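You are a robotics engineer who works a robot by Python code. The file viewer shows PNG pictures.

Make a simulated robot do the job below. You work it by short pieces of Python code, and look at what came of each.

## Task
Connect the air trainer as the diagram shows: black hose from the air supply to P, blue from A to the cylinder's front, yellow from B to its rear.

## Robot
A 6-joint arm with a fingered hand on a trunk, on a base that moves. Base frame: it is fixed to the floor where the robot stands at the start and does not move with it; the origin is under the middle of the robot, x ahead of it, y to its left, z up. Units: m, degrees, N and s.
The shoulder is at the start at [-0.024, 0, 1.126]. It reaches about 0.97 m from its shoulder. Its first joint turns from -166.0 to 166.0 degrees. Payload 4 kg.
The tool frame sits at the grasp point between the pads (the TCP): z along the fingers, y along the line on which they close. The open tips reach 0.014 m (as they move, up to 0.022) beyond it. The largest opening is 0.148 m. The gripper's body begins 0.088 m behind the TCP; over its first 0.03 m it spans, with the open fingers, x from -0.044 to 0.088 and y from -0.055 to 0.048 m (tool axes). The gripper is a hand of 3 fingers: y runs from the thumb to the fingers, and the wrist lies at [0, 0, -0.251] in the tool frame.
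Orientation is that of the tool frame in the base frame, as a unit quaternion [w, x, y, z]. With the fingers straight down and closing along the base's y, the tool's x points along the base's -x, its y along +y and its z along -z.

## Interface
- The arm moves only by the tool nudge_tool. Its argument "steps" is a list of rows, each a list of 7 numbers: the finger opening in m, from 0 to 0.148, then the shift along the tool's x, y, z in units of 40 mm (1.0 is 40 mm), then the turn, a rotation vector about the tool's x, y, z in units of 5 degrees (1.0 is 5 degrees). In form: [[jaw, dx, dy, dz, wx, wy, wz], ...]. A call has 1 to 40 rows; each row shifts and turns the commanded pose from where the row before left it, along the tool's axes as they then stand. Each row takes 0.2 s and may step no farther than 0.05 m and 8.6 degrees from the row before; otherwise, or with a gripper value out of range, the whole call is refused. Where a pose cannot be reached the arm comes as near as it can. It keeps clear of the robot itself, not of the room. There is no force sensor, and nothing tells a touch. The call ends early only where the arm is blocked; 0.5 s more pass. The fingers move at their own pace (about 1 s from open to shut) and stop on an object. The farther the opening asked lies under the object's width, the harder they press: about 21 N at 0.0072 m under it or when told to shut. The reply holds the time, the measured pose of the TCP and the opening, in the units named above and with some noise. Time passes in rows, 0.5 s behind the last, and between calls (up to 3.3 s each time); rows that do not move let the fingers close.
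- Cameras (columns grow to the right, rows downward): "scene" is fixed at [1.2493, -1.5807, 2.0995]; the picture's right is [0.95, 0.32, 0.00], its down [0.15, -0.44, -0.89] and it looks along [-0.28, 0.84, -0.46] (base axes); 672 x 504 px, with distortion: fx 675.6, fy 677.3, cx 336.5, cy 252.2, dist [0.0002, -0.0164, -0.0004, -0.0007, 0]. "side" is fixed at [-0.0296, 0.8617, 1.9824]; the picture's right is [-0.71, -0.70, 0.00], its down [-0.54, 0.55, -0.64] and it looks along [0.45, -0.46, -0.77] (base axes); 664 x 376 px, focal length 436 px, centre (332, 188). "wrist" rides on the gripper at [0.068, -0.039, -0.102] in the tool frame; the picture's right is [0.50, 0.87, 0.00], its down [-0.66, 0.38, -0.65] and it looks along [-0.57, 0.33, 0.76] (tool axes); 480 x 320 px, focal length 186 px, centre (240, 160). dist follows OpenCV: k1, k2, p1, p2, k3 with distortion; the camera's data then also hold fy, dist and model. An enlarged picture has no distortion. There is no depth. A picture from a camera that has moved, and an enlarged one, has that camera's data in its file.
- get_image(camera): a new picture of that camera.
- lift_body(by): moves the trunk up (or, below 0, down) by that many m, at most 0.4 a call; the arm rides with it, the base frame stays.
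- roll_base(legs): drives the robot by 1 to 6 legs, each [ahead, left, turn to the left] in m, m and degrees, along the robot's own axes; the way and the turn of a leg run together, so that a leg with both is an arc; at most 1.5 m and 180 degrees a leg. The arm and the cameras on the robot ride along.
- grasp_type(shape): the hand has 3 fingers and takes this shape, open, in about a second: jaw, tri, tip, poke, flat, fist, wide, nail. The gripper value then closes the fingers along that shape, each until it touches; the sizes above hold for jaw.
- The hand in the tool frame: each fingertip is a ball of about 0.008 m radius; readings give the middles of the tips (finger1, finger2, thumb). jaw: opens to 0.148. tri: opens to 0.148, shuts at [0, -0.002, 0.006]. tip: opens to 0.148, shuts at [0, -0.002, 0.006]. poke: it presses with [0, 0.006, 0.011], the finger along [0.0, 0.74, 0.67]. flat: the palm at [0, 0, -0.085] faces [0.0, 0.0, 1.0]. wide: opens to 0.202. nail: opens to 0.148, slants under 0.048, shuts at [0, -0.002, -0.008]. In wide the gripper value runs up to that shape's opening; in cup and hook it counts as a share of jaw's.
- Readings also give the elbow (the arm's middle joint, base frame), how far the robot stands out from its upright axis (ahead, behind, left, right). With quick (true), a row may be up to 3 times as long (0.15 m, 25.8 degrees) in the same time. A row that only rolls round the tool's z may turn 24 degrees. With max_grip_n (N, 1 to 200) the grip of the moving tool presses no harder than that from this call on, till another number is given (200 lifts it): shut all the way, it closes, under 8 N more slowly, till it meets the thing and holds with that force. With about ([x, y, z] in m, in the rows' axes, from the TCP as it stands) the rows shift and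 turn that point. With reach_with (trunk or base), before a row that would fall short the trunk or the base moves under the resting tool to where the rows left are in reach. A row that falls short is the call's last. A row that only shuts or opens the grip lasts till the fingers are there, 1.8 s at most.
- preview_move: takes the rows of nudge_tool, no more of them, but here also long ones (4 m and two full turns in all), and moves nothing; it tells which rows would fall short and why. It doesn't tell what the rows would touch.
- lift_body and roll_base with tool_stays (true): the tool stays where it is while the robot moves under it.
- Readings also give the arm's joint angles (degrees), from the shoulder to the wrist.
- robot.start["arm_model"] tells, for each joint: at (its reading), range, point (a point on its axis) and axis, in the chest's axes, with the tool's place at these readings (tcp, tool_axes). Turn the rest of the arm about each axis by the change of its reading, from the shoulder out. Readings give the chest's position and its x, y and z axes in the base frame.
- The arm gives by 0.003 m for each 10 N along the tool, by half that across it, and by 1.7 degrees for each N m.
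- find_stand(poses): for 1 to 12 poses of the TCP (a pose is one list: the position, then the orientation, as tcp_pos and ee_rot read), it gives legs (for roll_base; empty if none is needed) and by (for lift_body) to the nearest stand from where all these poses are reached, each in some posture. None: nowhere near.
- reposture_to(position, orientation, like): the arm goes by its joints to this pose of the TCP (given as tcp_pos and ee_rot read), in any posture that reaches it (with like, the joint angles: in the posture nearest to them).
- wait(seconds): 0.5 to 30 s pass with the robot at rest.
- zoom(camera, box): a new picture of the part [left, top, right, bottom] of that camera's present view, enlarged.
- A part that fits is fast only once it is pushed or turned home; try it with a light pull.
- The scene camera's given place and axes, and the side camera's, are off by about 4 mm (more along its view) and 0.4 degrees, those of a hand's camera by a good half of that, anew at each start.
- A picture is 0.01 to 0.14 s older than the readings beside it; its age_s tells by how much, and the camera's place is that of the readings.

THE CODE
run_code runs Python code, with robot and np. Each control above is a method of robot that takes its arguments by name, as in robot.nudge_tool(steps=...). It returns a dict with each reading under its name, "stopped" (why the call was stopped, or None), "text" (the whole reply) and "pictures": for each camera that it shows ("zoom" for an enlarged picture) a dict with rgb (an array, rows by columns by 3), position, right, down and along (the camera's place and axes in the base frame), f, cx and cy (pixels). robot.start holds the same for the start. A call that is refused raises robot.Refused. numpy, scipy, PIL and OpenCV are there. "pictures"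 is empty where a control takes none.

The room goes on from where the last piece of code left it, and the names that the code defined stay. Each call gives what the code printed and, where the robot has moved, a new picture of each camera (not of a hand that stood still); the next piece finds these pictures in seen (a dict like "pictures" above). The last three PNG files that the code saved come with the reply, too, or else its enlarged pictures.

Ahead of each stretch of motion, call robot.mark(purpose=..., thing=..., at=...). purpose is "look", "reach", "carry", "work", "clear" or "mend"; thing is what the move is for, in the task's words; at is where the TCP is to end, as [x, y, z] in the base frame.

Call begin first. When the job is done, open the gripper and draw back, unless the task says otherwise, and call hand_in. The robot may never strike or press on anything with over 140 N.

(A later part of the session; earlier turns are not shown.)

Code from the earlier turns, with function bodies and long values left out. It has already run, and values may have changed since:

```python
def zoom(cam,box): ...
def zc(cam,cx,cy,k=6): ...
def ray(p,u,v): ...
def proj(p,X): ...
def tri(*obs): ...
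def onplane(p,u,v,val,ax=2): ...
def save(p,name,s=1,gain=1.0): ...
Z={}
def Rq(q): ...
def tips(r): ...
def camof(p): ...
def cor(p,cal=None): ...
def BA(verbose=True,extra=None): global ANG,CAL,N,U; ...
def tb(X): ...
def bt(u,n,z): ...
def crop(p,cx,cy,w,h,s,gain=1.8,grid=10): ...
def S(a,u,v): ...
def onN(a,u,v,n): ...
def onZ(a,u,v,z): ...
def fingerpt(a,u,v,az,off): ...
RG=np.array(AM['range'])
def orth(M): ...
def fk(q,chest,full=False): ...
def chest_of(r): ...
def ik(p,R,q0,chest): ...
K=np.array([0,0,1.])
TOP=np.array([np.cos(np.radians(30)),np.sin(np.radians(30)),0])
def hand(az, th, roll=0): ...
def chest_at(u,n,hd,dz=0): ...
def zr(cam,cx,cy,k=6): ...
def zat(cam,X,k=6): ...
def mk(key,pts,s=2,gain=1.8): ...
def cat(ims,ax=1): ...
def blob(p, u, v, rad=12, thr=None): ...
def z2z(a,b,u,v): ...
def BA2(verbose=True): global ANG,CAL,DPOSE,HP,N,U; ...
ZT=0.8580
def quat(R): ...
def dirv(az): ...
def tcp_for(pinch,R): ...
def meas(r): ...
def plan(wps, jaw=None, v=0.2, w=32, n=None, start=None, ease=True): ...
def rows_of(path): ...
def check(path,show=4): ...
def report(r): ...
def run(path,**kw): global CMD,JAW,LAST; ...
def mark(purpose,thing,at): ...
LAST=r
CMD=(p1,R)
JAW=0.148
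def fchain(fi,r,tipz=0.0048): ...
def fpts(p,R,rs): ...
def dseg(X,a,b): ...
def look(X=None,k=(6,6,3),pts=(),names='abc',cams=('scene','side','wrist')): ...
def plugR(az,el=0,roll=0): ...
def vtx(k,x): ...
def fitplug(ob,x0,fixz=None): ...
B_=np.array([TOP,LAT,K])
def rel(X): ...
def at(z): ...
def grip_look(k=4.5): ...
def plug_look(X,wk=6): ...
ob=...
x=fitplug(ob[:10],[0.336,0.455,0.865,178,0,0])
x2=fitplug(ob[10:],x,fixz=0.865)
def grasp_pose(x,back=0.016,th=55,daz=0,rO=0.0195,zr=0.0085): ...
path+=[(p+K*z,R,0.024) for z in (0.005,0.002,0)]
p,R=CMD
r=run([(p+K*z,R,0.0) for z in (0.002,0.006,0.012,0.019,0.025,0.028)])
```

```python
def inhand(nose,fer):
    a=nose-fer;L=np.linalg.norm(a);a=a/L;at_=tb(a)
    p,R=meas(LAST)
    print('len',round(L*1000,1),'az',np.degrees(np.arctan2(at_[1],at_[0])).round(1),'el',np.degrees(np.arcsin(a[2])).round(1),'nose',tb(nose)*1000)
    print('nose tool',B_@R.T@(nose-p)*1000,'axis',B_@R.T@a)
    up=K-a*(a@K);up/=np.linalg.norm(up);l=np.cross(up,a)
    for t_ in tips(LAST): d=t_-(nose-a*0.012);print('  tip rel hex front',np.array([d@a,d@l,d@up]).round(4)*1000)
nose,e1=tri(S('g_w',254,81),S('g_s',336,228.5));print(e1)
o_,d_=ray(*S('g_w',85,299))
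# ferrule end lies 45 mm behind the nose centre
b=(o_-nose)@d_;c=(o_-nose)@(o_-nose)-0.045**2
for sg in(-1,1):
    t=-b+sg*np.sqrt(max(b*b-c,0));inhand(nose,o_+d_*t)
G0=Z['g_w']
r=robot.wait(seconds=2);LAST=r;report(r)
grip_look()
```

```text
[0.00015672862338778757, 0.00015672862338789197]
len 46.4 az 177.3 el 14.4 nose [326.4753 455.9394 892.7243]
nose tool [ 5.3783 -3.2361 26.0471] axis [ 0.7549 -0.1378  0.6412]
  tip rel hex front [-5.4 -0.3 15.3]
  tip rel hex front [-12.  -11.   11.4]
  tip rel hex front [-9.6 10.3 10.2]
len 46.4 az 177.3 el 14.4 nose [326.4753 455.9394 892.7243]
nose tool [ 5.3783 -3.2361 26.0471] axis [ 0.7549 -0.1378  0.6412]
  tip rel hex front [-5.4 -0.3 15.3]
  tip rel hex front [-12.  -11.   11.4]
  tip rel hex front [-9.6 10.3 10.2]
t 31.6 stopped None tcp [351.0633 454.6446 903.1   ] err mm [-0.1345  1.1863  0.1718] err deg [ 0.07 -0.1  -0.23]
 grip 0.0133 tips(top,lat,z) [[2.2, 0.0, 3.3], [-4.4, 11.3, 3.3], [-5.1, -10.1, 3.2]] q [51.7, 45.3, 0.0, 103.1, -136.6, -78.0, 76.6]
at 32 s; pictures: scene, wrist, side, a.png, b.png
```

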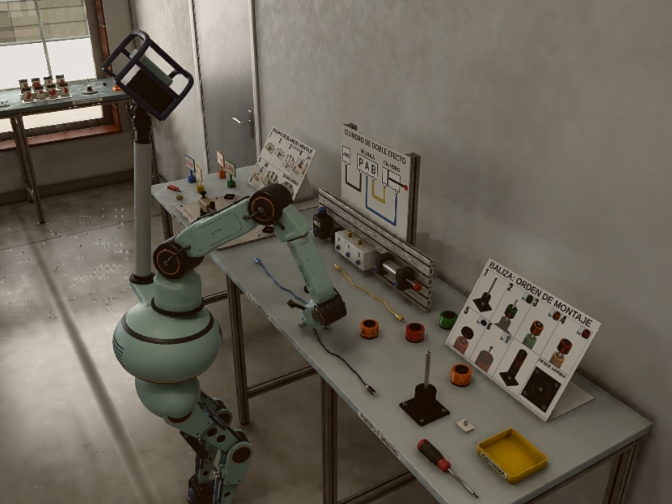

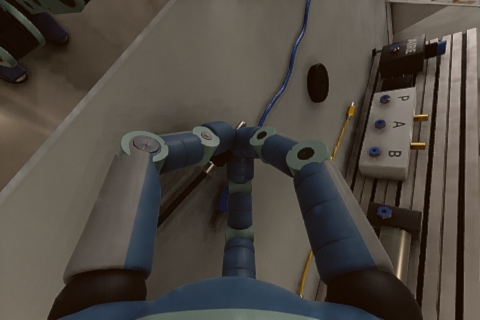

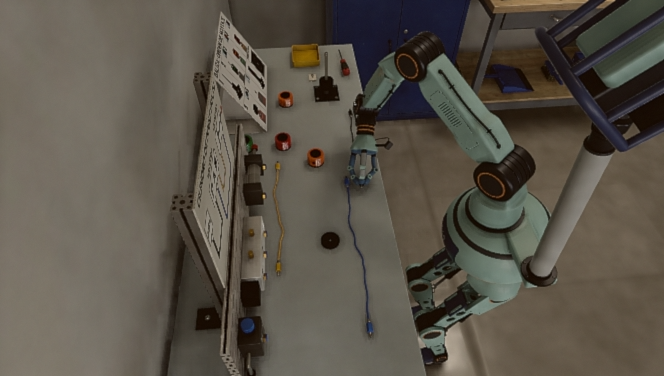

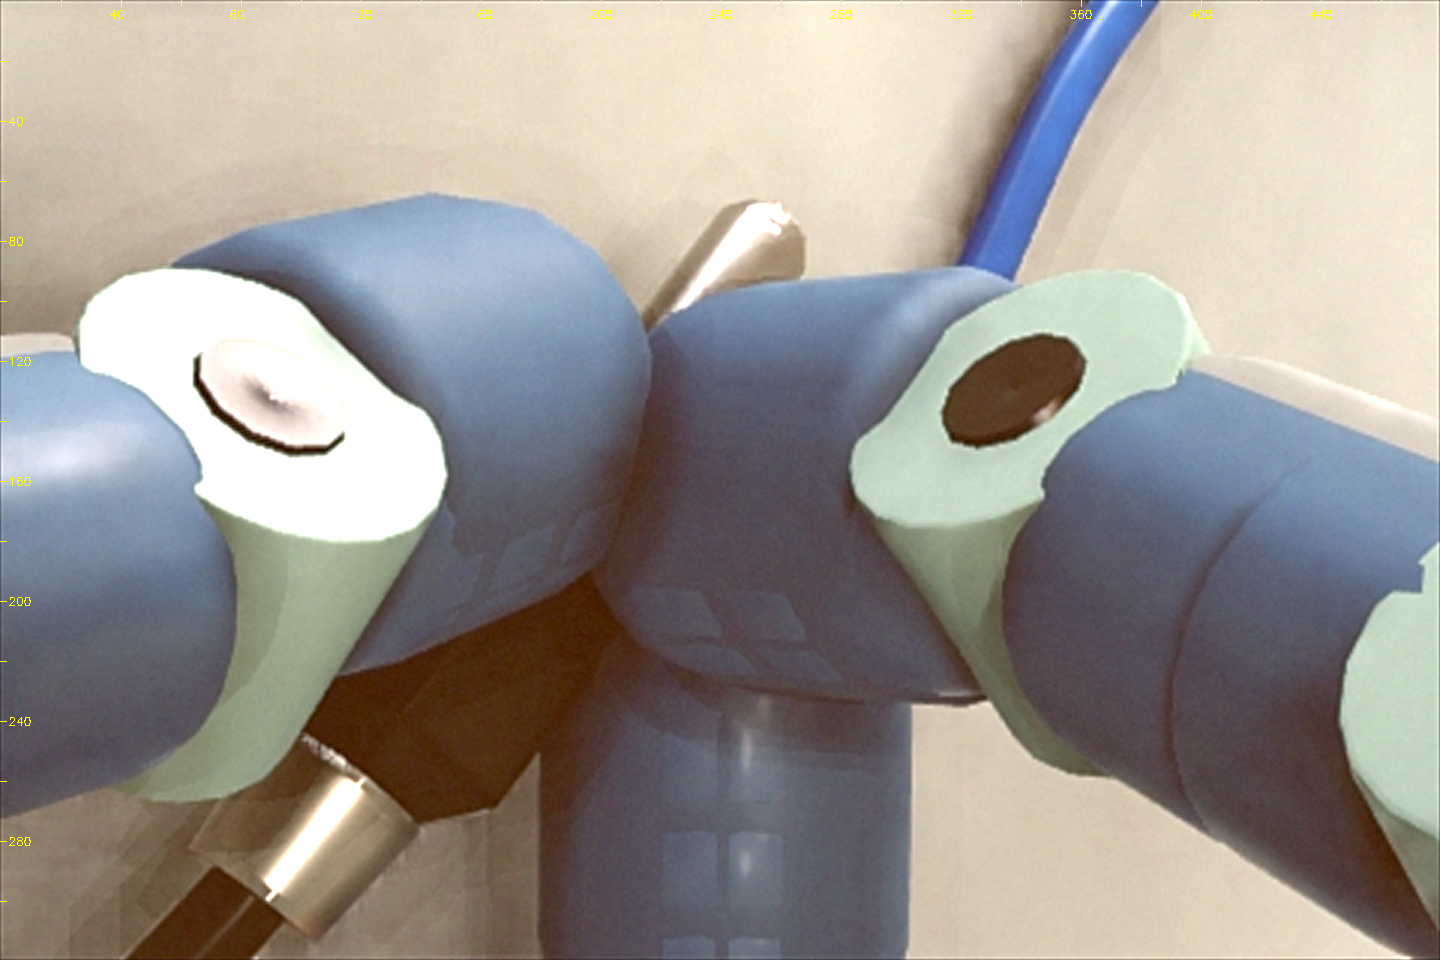

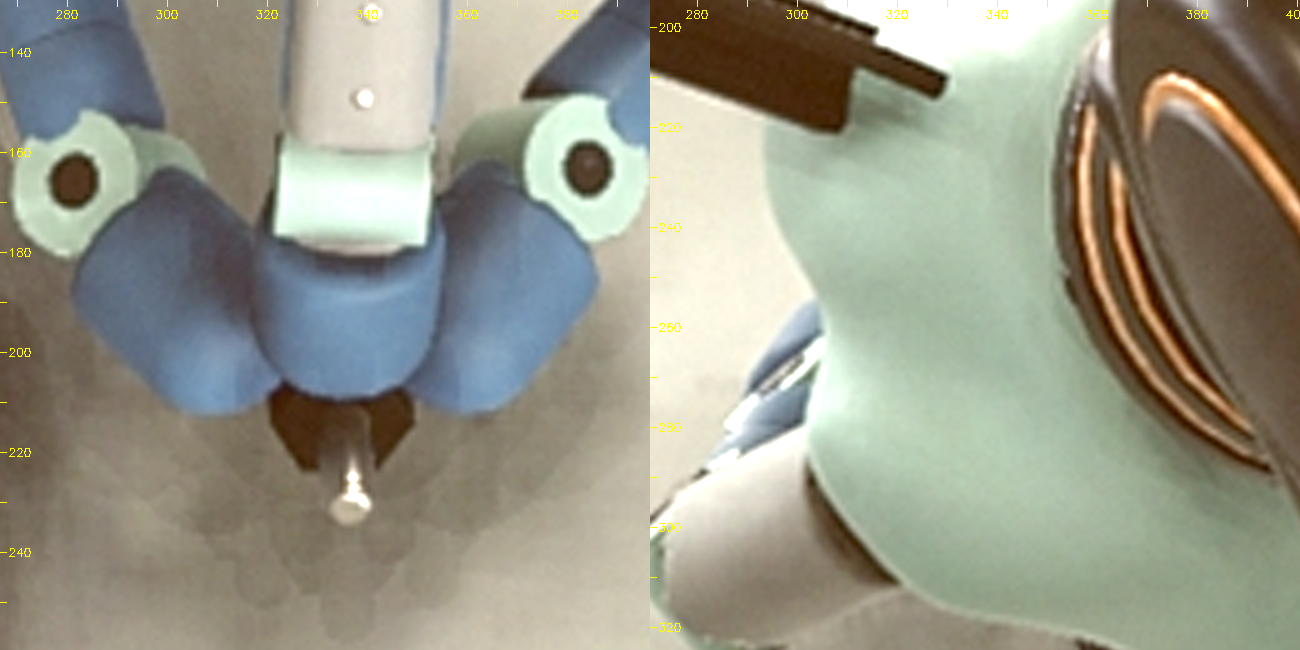

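```python
p,R=CMD
mark('carry','black hose',bt(0.33,0.50,1.02))
path=plan([(bt(0.35,0.462,0.95),hand(168,62)),(bt(0.335,0.495,1.02),hand(160,72))],v=0.09,w=18)
check(path);r=run(path)
grip_look()
Z['v']=zc('scene',330,330,3.5);save(crop(Z['v'],336,253,672,506,2,grid=0),'c.png')
```

```text
10 rows; max joint step [0. 1. 0. 1. 2. 3. 1.] min|j6| 79.0 end [  53.   40.    0.  104. -124.  -95.   84.]
t 33.9 stopped None tcp [ 334.2878  493.6507 1020.7   ] err mm [-0.7122 -1.3493  0.7   ] err deg [-0.05  0.23 -0.21]
 grip 0.0103 tips(top,lat,z) [[0.8, -0.0, 2.7], [-6.3, 12.1, 5.0], [-5.1, -10.4, 4.1]] q [52.9, 39.5, 0.0, 103.6, -124.1, -95.3, 83.7]
at 34 s; pictures: scene, wrist, side, a.png, b.png, c.png
```

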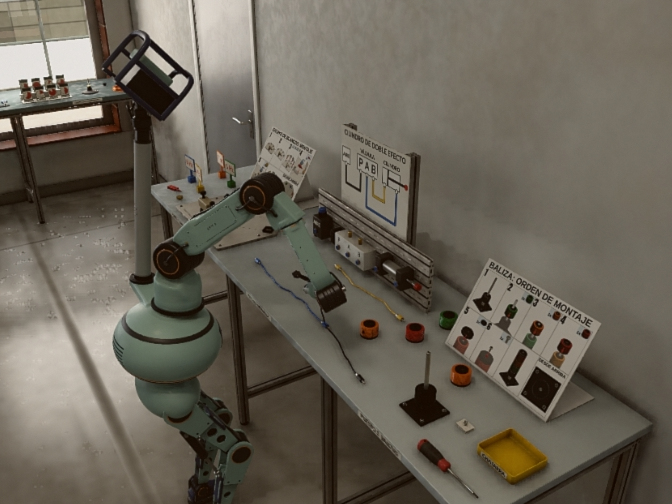

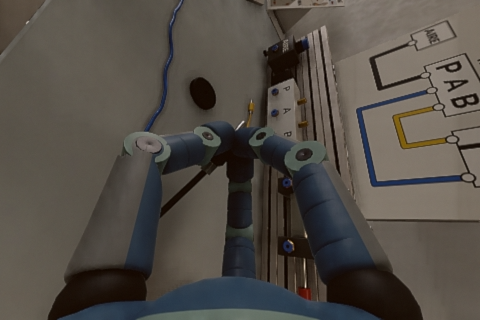

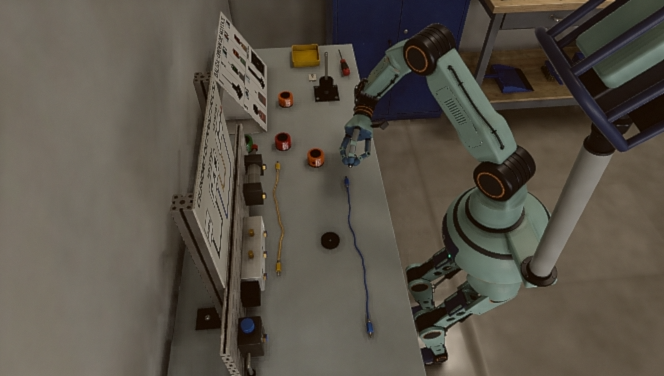

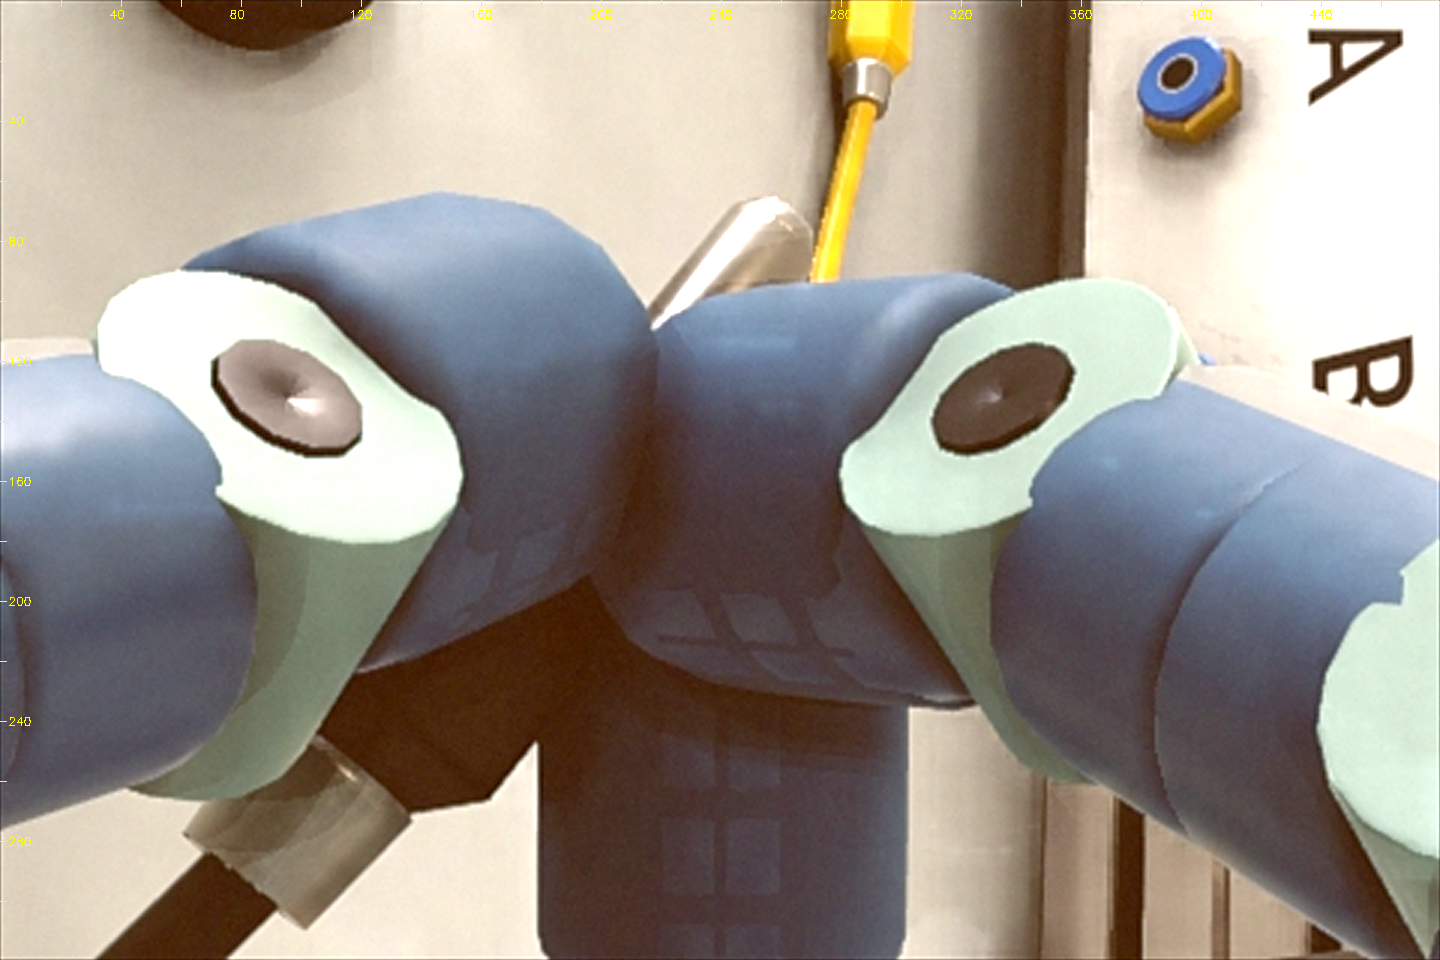

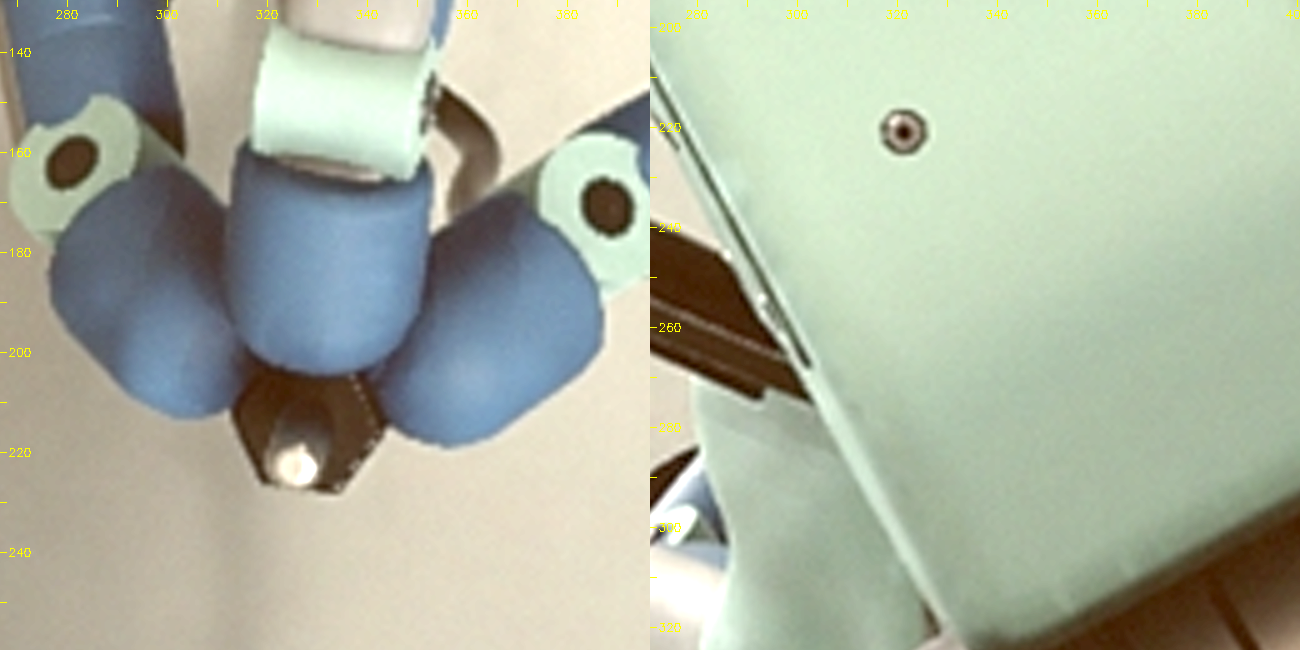

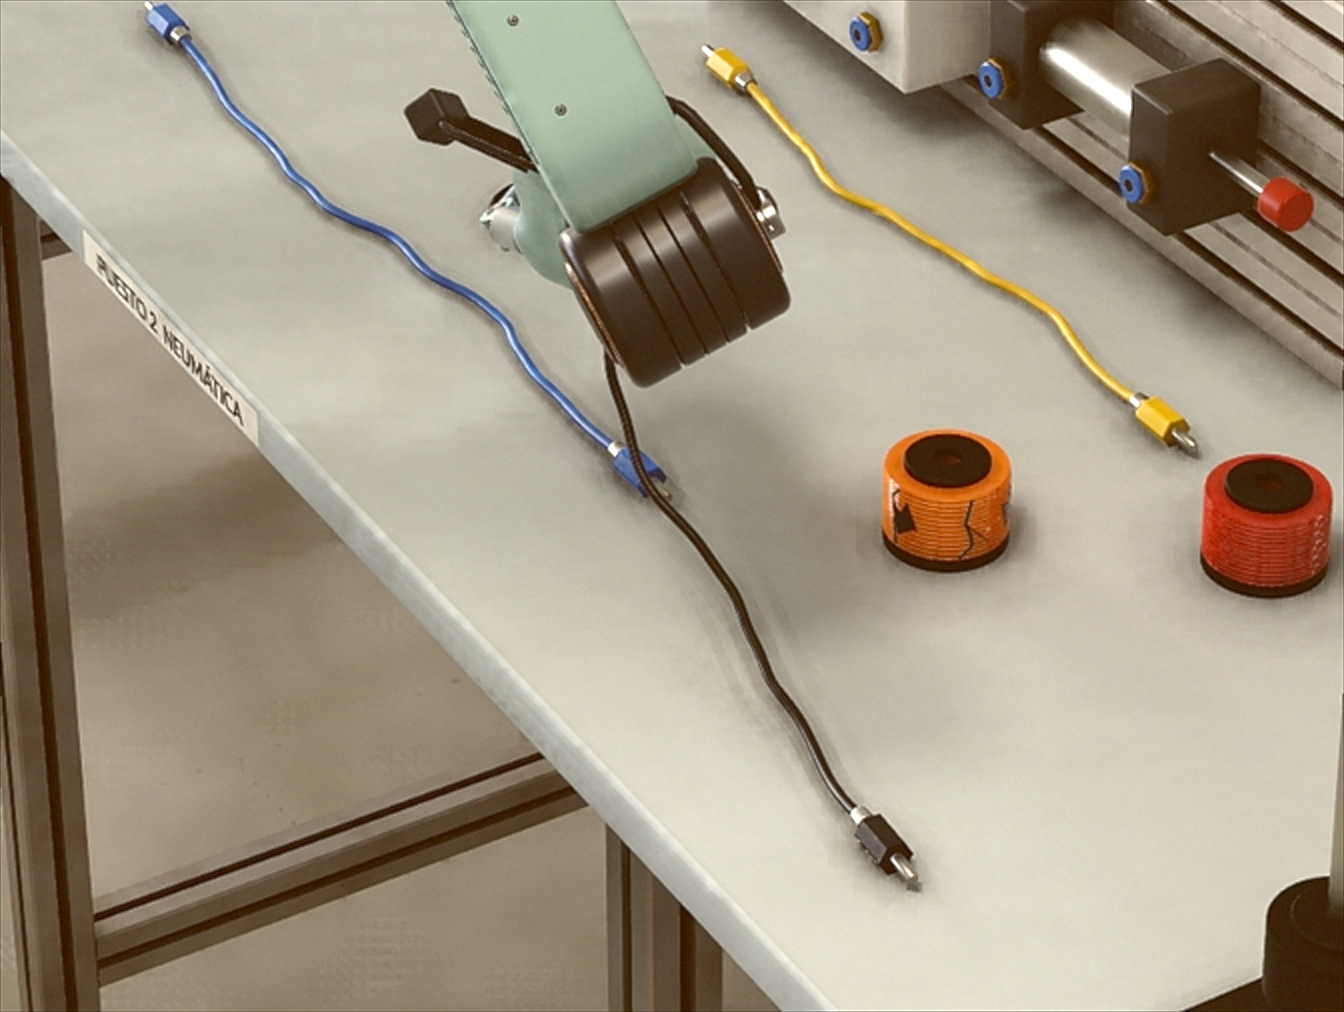

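```python
mark('carry','black hose',bt(0.24,0.53,1.29))
path=plan([(bt(0.335,0.48,1.14),hand(163,88)),(bt(0.315,0.485,1.26),hand(160,102)),(bt(0.24,0.53,1.29),hand(152,104))],v=0.12,w=20)
Q=check(path);print(Q[::3].round(0))
r=run(path)
Z['v']=zc('scene',310,260,3);save(crop(Z['v'],336,253,672,506,2,grid=40),'a.png')
Z['v2']=zc('side',335,150,2.5);save(crop(Z['v2'],332,188,664,376,2,grid=40),'b.png')
Z['g_w']=zc('wrist',240,142,4.5);save(crop(Z['g_w'],240,160,480,320,2,gain=2.6,grid=20),'c.png')
```

```text
PROBLEM [0.335  0.48   1.1388] [  55.   35.    0.  102. -120. -115.   89.] 1.1571673595135889e-15
PROBLEM [0.3341 0.4802 1.1642] [  55.   34.    0.  102. -118. -119.   91.] 1.7652778852749363e-15
PROBLEM [0.3315 0.4808 1.1916] [  55.   32.    0.  102. -115. -122.   94.] 2.6984841341215774e-15
PROBLEM [0.3275 0.4817 1.2184] [  55.   30.    0.  103. -111. -124.   96.] 2.6067075754775982e-15
PROBLEM [0.3222 0.4831 1.2415] [  55.   28.    0.  105. -108. -126.   99.] 1.528395833218339e-15
PROBLEM [0.3159 0.4847 1.2583] [  54.   26.    0.  106. -105. -127.  101.] 2.6808933987661977e-15
PROBLEM [0.3058 0.4893 1.2696] [  54.   24.    0.  108. -102. -126.  102.] 1.7394781425041056e-15
PROBLEM [0.2883 0.4997 1.2795] [  52.   21.    0.  111.  -99. -124.  102.] 7.024803550086674e-16
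PROBLEM [0.2655 0.5139 1.2867] [  49.   18.    0.  114.  -95. -121.  103.] 1.9603062936194094e-15
PROBLEM [0.2478 0.5251 1.2895] [  47.   16.    0.  116.  -92. -118.  103.] 1.6964614177043924e-15
PROBLEM [0.24 0.53 1.29] [  46.   16.    0.  117.  -91. -117.  103.] 1.2856959554979573e-15
16 rows; max joint step [3. 3. 0. 3. 4. 4. 3.] min|j6| 97.0 end [  46.   16.    0.  117.  -91. -117.  103.]
[[  53.   39.    0.  103. -124.  -97.   84.]
 [  54.   37.    0.  102. -123. -108.   86.]
 [  55.   34.    0.  102. -118. -119.   91.]
 [  55.   28.    0.  105. -108. -126.   99.]
 [  52.   21.    0.  111.  -99. -124.  102.]
 [  46.   16.    0.  117.  -91. -117.  103.]]
t 35.7 stopped None tcp [ 334.1647  481.3079 1140.8   ] err mm [  94.1647  -48.6921 -149.2   ] err deg [ -6.14 -15.08  10.47]
 grip 0.0095 tips(top,lat,z) [[0.8, -0.0, 2.7], [-5.1, 11.7, 5.0], [-5.1, -10.4, 4.1]] q [55.1, 34.4, 0.0, 102.2, -119.6, -115.0, 89.2]
at 36 s; pictures: scene, wrist, side, a.png, b.png, c.png
```

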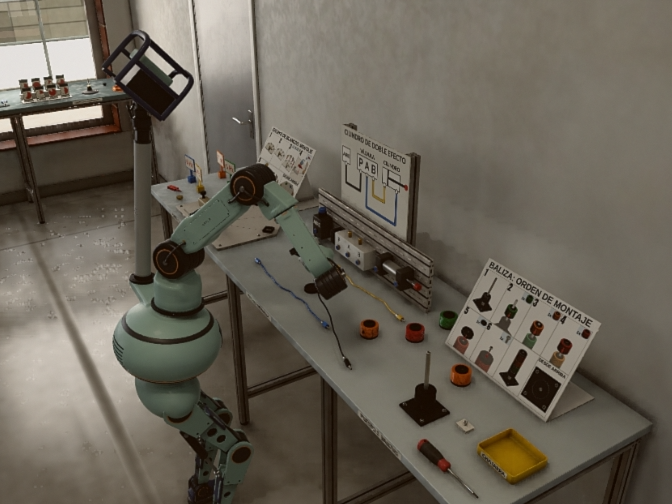

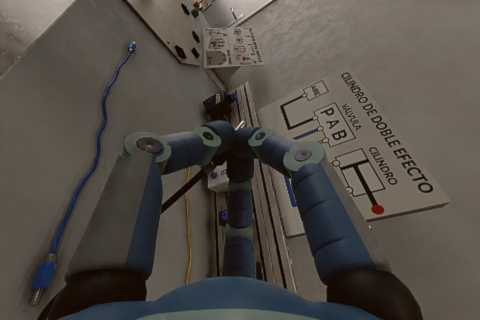

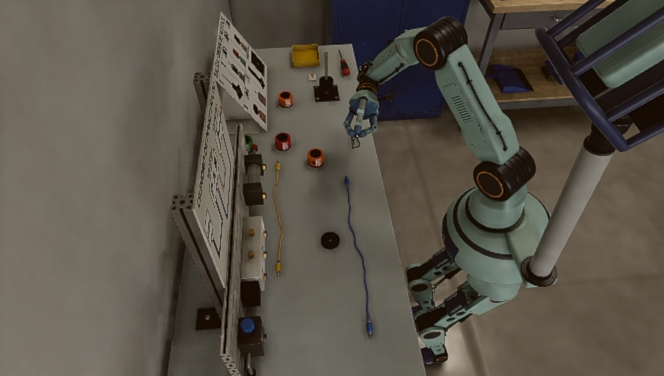

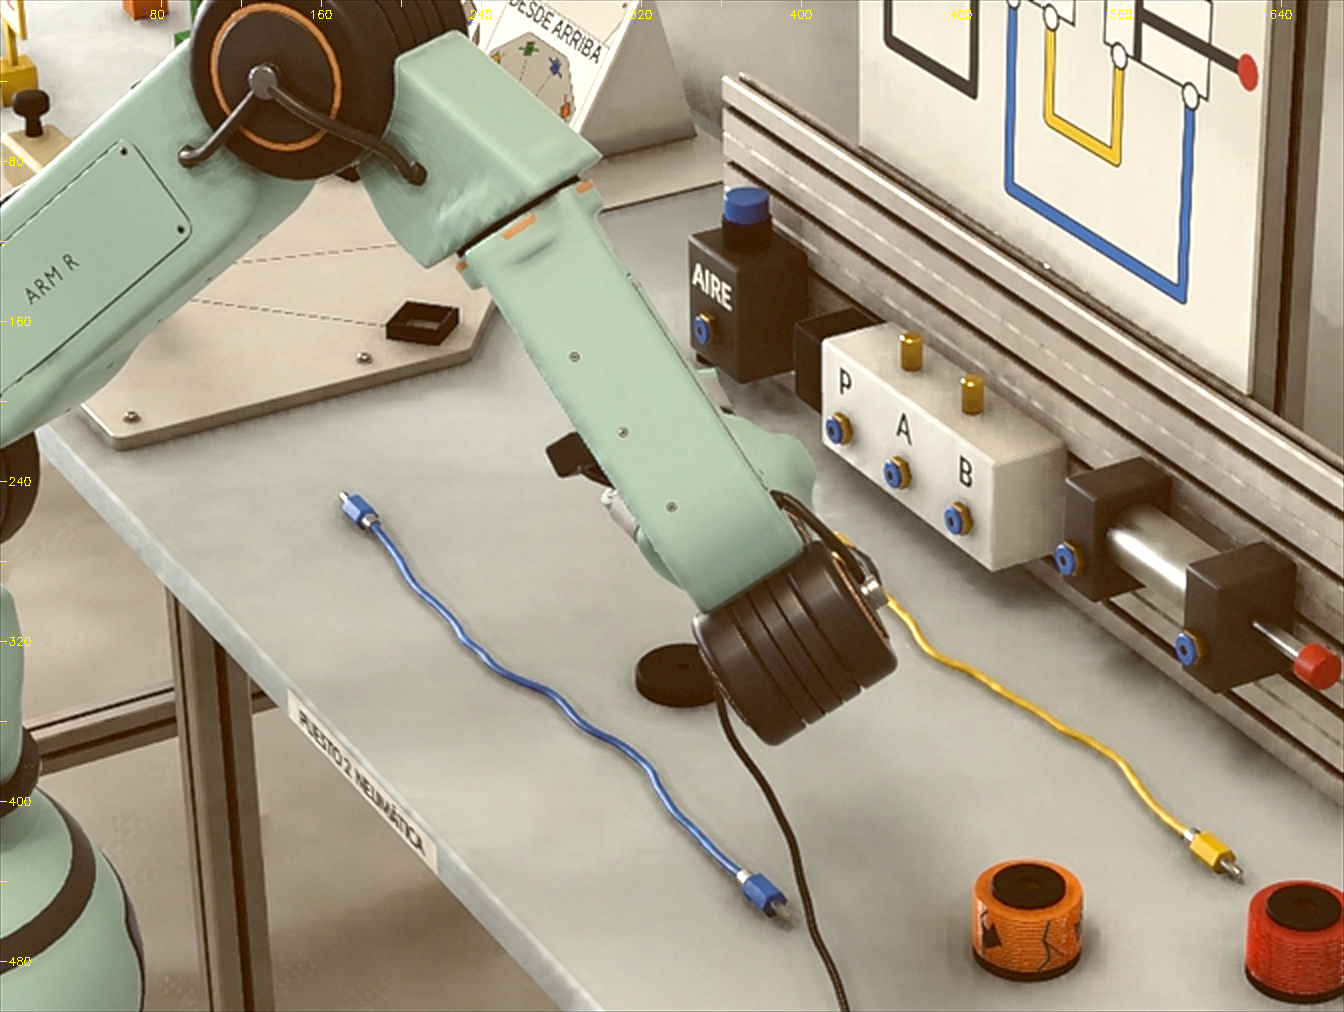

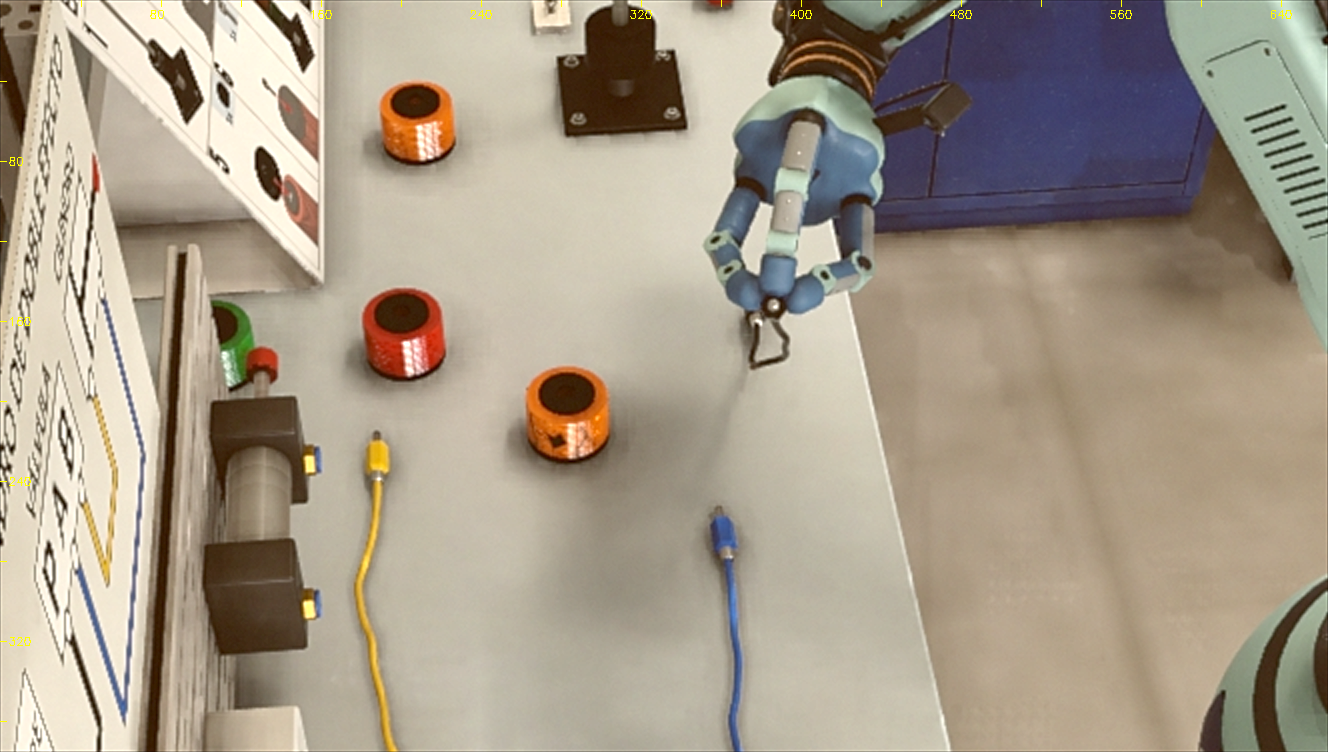

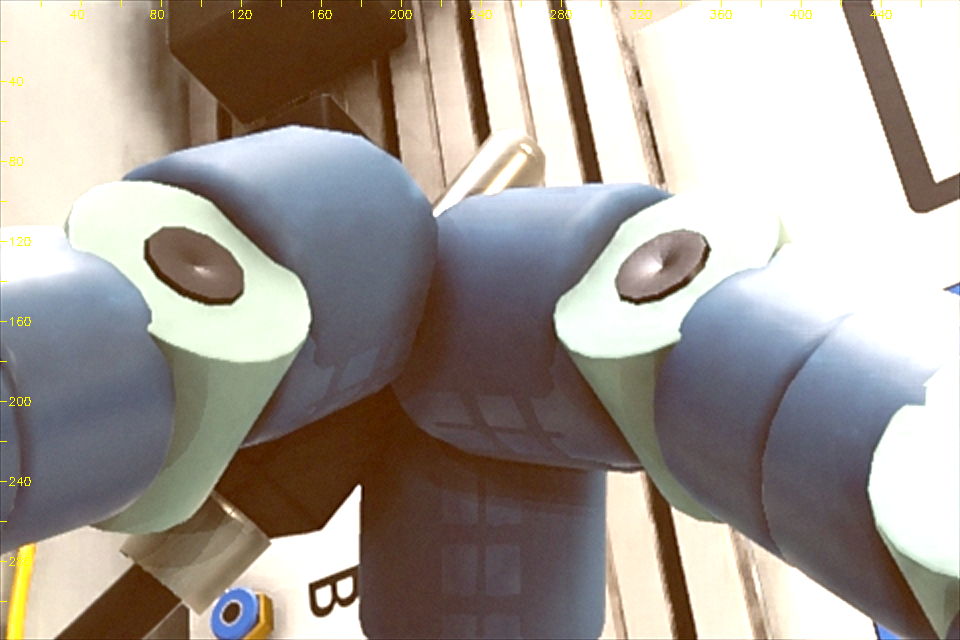

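```python
print(LAST['text'][:600])
CMD=meas(LAST)
def check(path,show=4):
    q=np.array(LAST['joint angles']);ch=chest_of(LAST);Q=[];bad=False
    lo=RG[:,0]+2;hi=RG[:,1]-2;lo[2]=-1;hi[2]=1
    for i,(a,b,j) in enumerate(path):
        q,e=ik(a,b,q,ch);Q.append(q.copy())
        if e>1e-3 or ((np.any(q<lo) or np.any(q>hi)) and i>2): print('PROBLEM',i,tb(a),np.round(q),e);bad=True
    Q=np.array(Q)
    print(len(path),'rows; max joint step',np.abs(np.diff(np.vstack([LAST['joint angles'],Q]),axis=0)).max(0).round(0),'min|j6|',np.abs(Q[:,5]).min().round(0),'end',Q[-1].round(0))
    if bad: raise RuntimeError('path faulted')
    return Q
def run(path,**kw):
    global CMD,JAW,LAST
    for i in range(0,len(path),40):
        part=path[i:i+40]
        r=robot.nudge_tool(steps=rows_of(part),**kw);LAST=r
        CMD=(part[-1][0],part[-1][1]);JAW=part[-1][2]
        if r['stopped'] or np.linalg.norm(meas(r)[0]-CMD[0])>0.02: print(r['text']);report(r);CMD=meas(r);return r
    report(r);return r
mark('carry','black hose',bt(0.17,0.565,1.26))
path=plan([(bt(0.305,0.495,1.215),hand(152,87)),(bt(0.25,0.525,1.255),hand(146,90)),(bt(0.17,0.565,1.26),hand(142,92))],v=0.12,w=20)
Q=check(path);print(Q[::3].round(0))
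r=run(path)
Z['v']=zc('scene',310,260,3);save(crop(Z['v'],336,253,672,506,2,grid=40),'a.png')
Z['v2']=zc('side',335,170,2.5);save(crop(Z['v2'],332,188,664,376,2,grid=40),'b.png')
Z['g_w']=zc('wrist',240,142,4.5);save(crop(Z['g_w'],240,160,480,320,2,gain=2.6,grid=20),'c.png')
```

```text
t: 35.7
tcp_pos: [0.5649, 0.1556, 1.1408]
ee_rot: [-0.501, 0.169, 0.701, 0.479]
grip_width: 0.0095
shape: jaw
fingertips: [[0.0007, 0.0004, 0.0027], [-0.0103, 0.0076, 0.005], [0.0008, -0.0115, 0.0041]]
joint angles: [55.1, 34.4, 0.0, 102.2, -119.6, -115.0, 89.2]
elbow: [0.4569, -0.0086, 1.394]
out of reach, approached as far as the arm can: row 7 (row 7: joint 5 at its end (1 is at the shoulder); short by 0.024 m and 3.0 degrees)
joints allow a turn about the tool's z of: [80.0, -260.0]
trunk travel left (down, up): [-0.275, 0.041]
robot x, y, heading: [0.21, 0.0068, 49.7]
stands out: [0.387, 
13 rows; max joint step [3. 4. 0. 3. 4. 3. 2.] min|j6| 94.0 end [ 37.   5.   0. 128. -85. -94. 101.]
[[  55.   33.    0.  103. -119. -115.   90.]
 [  56.   22.    0.  110. -111. -112.   97.]
 [  52.   13.    0.  117. -101. -107.  102.]
 [  44.    8.    0.  124.  -92. -100.  102.]
 [  37.    5.    0.  128.  -85.  -94.  101.]]
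t 38.6 stopped None tcp [ 171.3584  564.4161 1259.    ] err mm [ 1.3584 -0.5839 -1.    ] err deg [-0.18  0.16  0.19]
 grip 0.0094 tips(top,lat,z) [[0.8, -0.0, 2.7], [-5.1, 11.7, 5.0], [-5.1, -10.4, 4.1]] q [37.3, 5.4, 0.0, 127.3, -85.6, -94.8, 101.7]
at 39 s; pictures: scene, wrist, side, a.png, b.png, c.png
```

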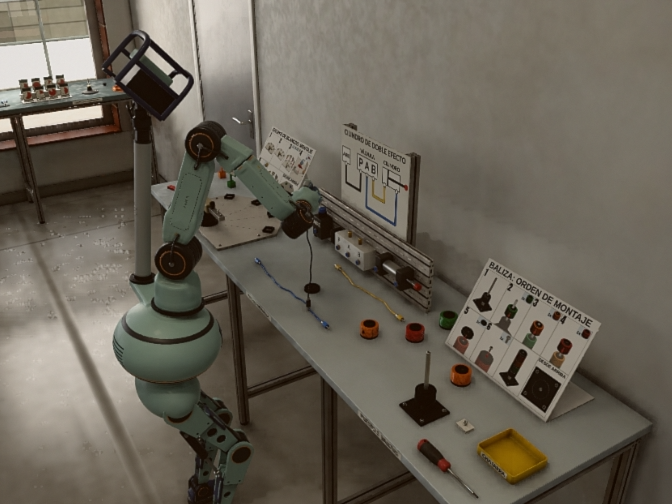

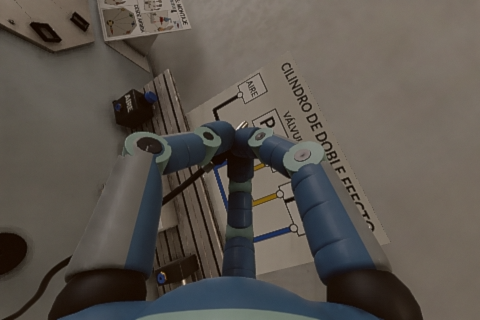

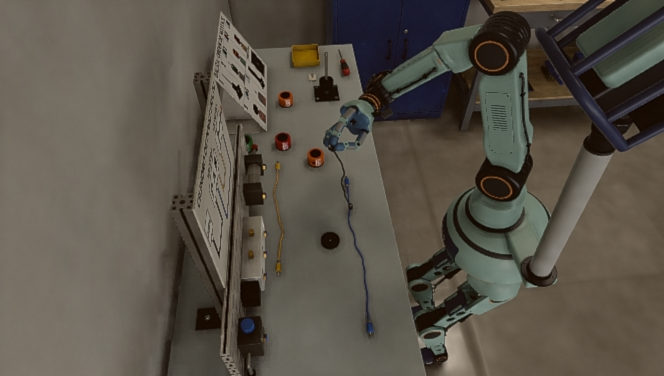

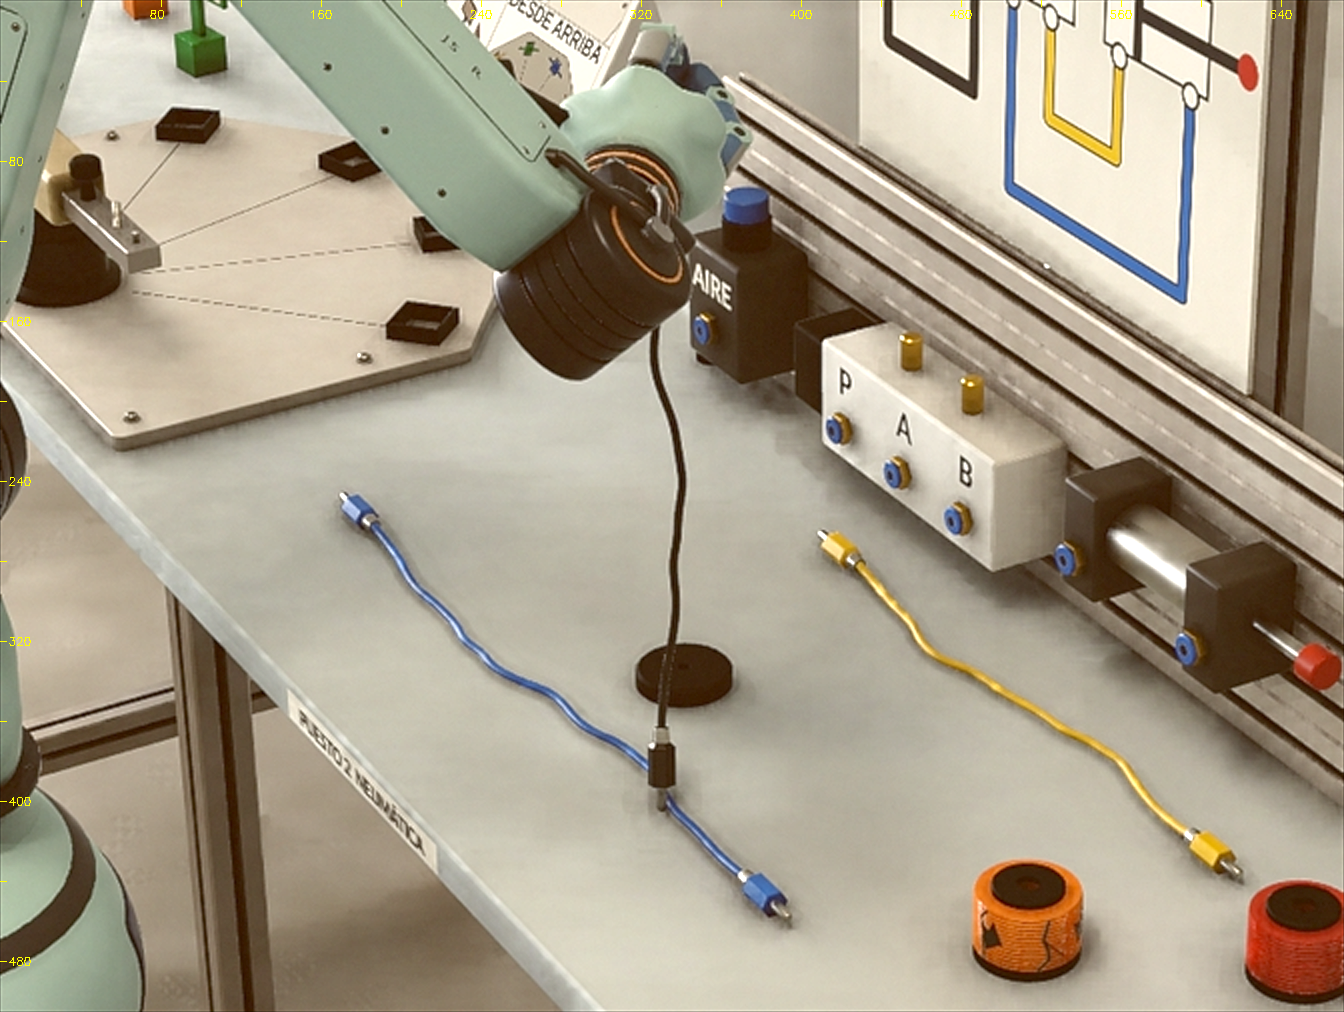

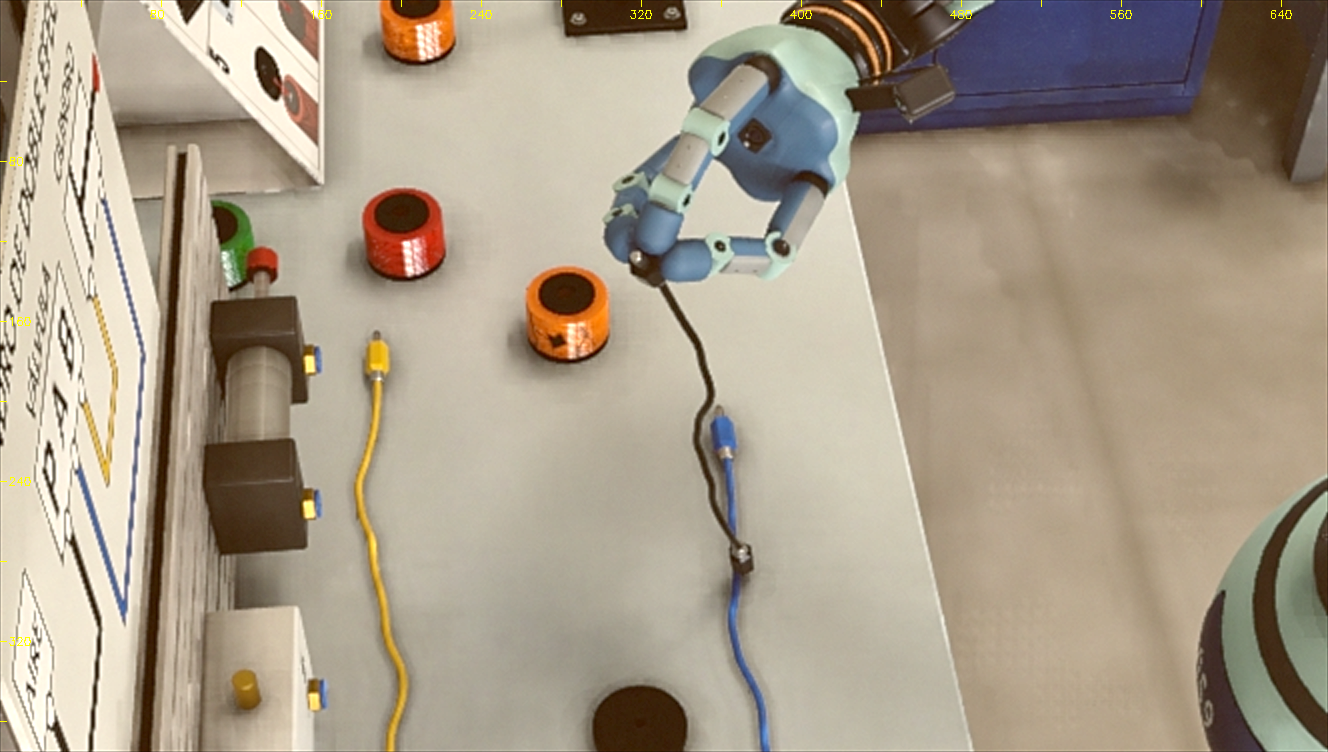

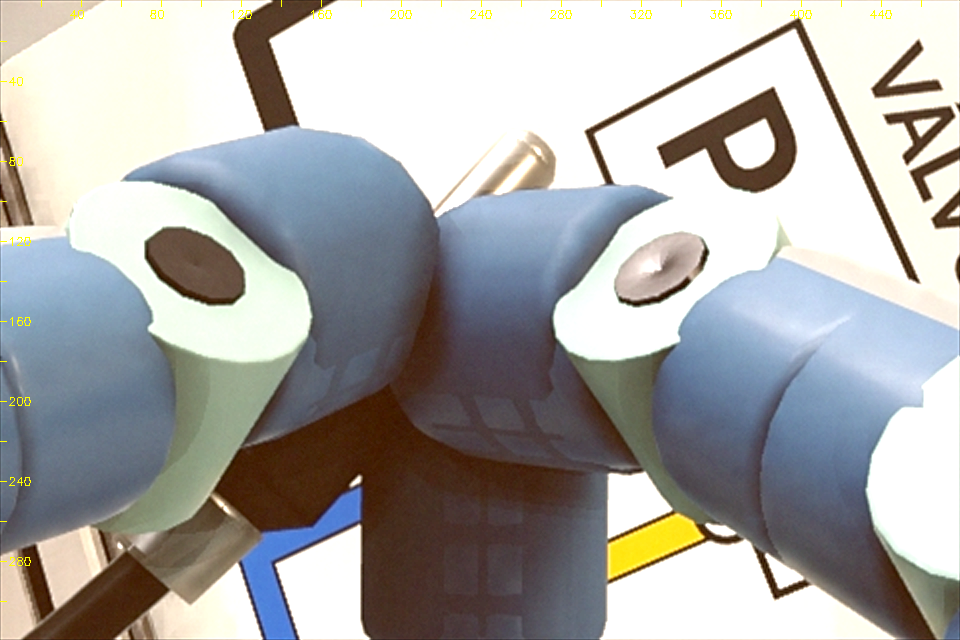

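```python
X,e=tri(S('v',330.5,367),S('v2',370.5,275));print('k2 ferrule',tb(X),e)
Z['k_s']=zat('side',X);Z['k_c']=zat('scene',X)
save(cat([crop(Z['k_s'],332,200,130,160,5,gain=2.3),crop(Z['k_c'],336,285,130,160,5,gain=2.3)]),'a.png')
print(tb(X)-tb(CMD[0]))
```

```text
k2 ferrule [0.2542 0.5035 0.8989] [0.0010458184964244831, 0.0010458184964242672]
[ 0.0842 -0.0615 -0.3611]
at 39 s; pictures: a.png
```

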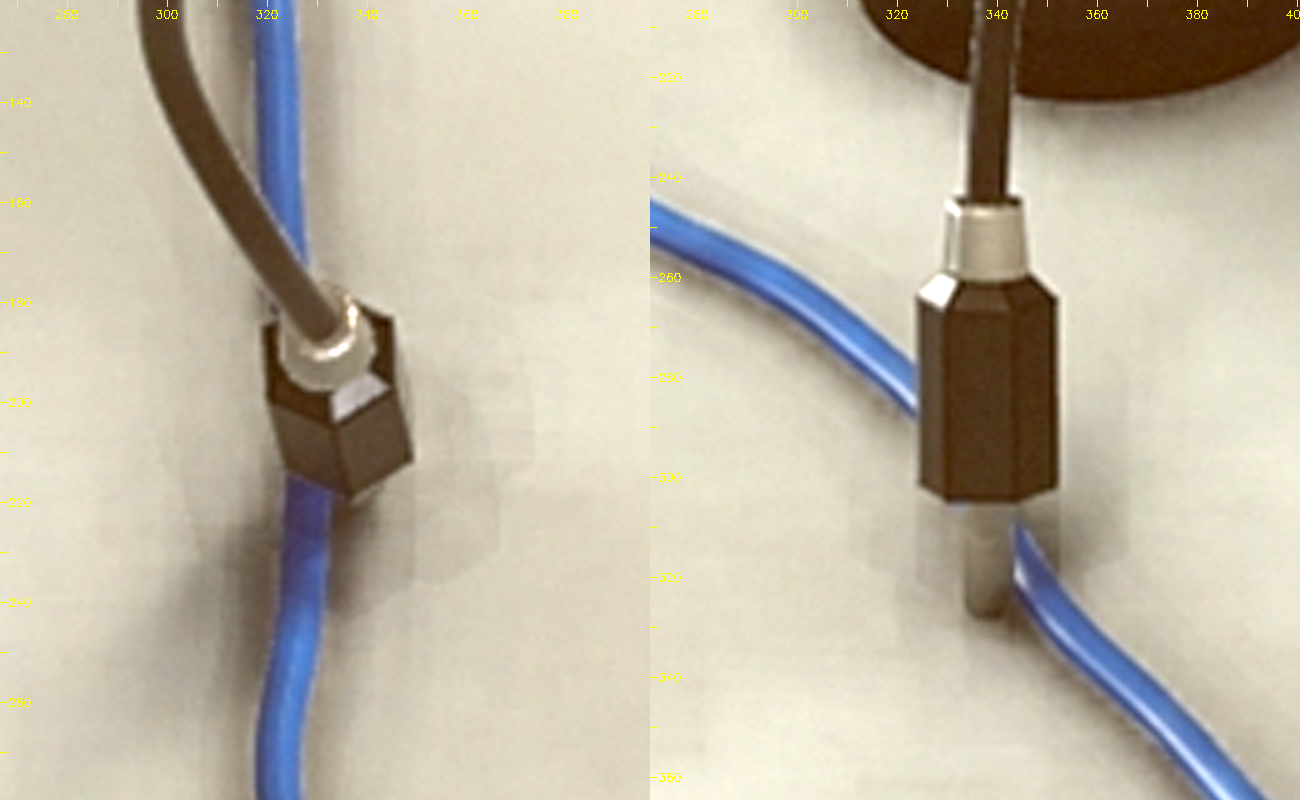

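```python
mark('carry','black hose',bt(-0.153,0.69,0.945))
path=plan([(bt(0.165,0.57,1.295),hand(142,92)),(bt(0.08,0.64,1.305),hand(147,92)),(bt(0.005,0.685,1.27),hand(150,90)),(bt(-0.075,0.69,1.17),hand(140,80)),(bt(-0.135,0.685,1.04),hand(112,64)),(bt(-0.152,0.69,0.945),hand(86,48))],v=0.12,w=22)
Q=check(path);print(Q[::3].round(0))
```

```text
32 rows; max joint step [ 4.  2.  0.  3. 12.  4.  7.] min|j6| 34.0 end [-40.  36.   0. 104.  80. -35.  11.]
[[ 37.   4.   0. 127. -85. -94. 103.]
 [ 32.   2.   0. 123. -83. -91. 109.]
 [ 21.   6.   0. 116. -79. -83. 111.]
 [ 11.  11.   0. 111. -76. -77. 109.]
 [  4.  13.   0. 113. -72. -69. 104.]
 [ -5.  14.   0. 119. -60. -57.  94.]
 [-14.  16.   0. 123. -40. -46.  81.]
 [-25.  19.   0. 124.  -7. -38.  61.]
 [-33.  25.   0. 120.  24. -36.  42.]
 [-38.  31.   0. 113.  53. -34.  27.]
 [-40.  36.   0. 105.  77. -35.  12.]]
at 39 s; pictures: none, as the robot has not moved
```

```python
r=run(path)
grip_look()
Z['v2']=zc('side',300,290,2.5);save(crop(Z['v2'],332,188,664,376,2,grid=40),'c.png')
```

```text
t 45.6 stopped None tcp [-153.507   687.1131  945.7   ] err mm [-1.507  -2.8869  0.7   ] err deg [-0.28  0.12  0.37]
 grip 0.0003 tips(top,lat,z) [[3.7, 1.1, 5.7], [-5.2, 5.9, 5.9], [-3.5, -6.8, 6.1]] q [-40.0, 35.9, 0.0, 104.3, 79.8, -34.5, 10.7]
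at 46 s; pictures: scene, wrist, side, a.png, b.png, c.png
```

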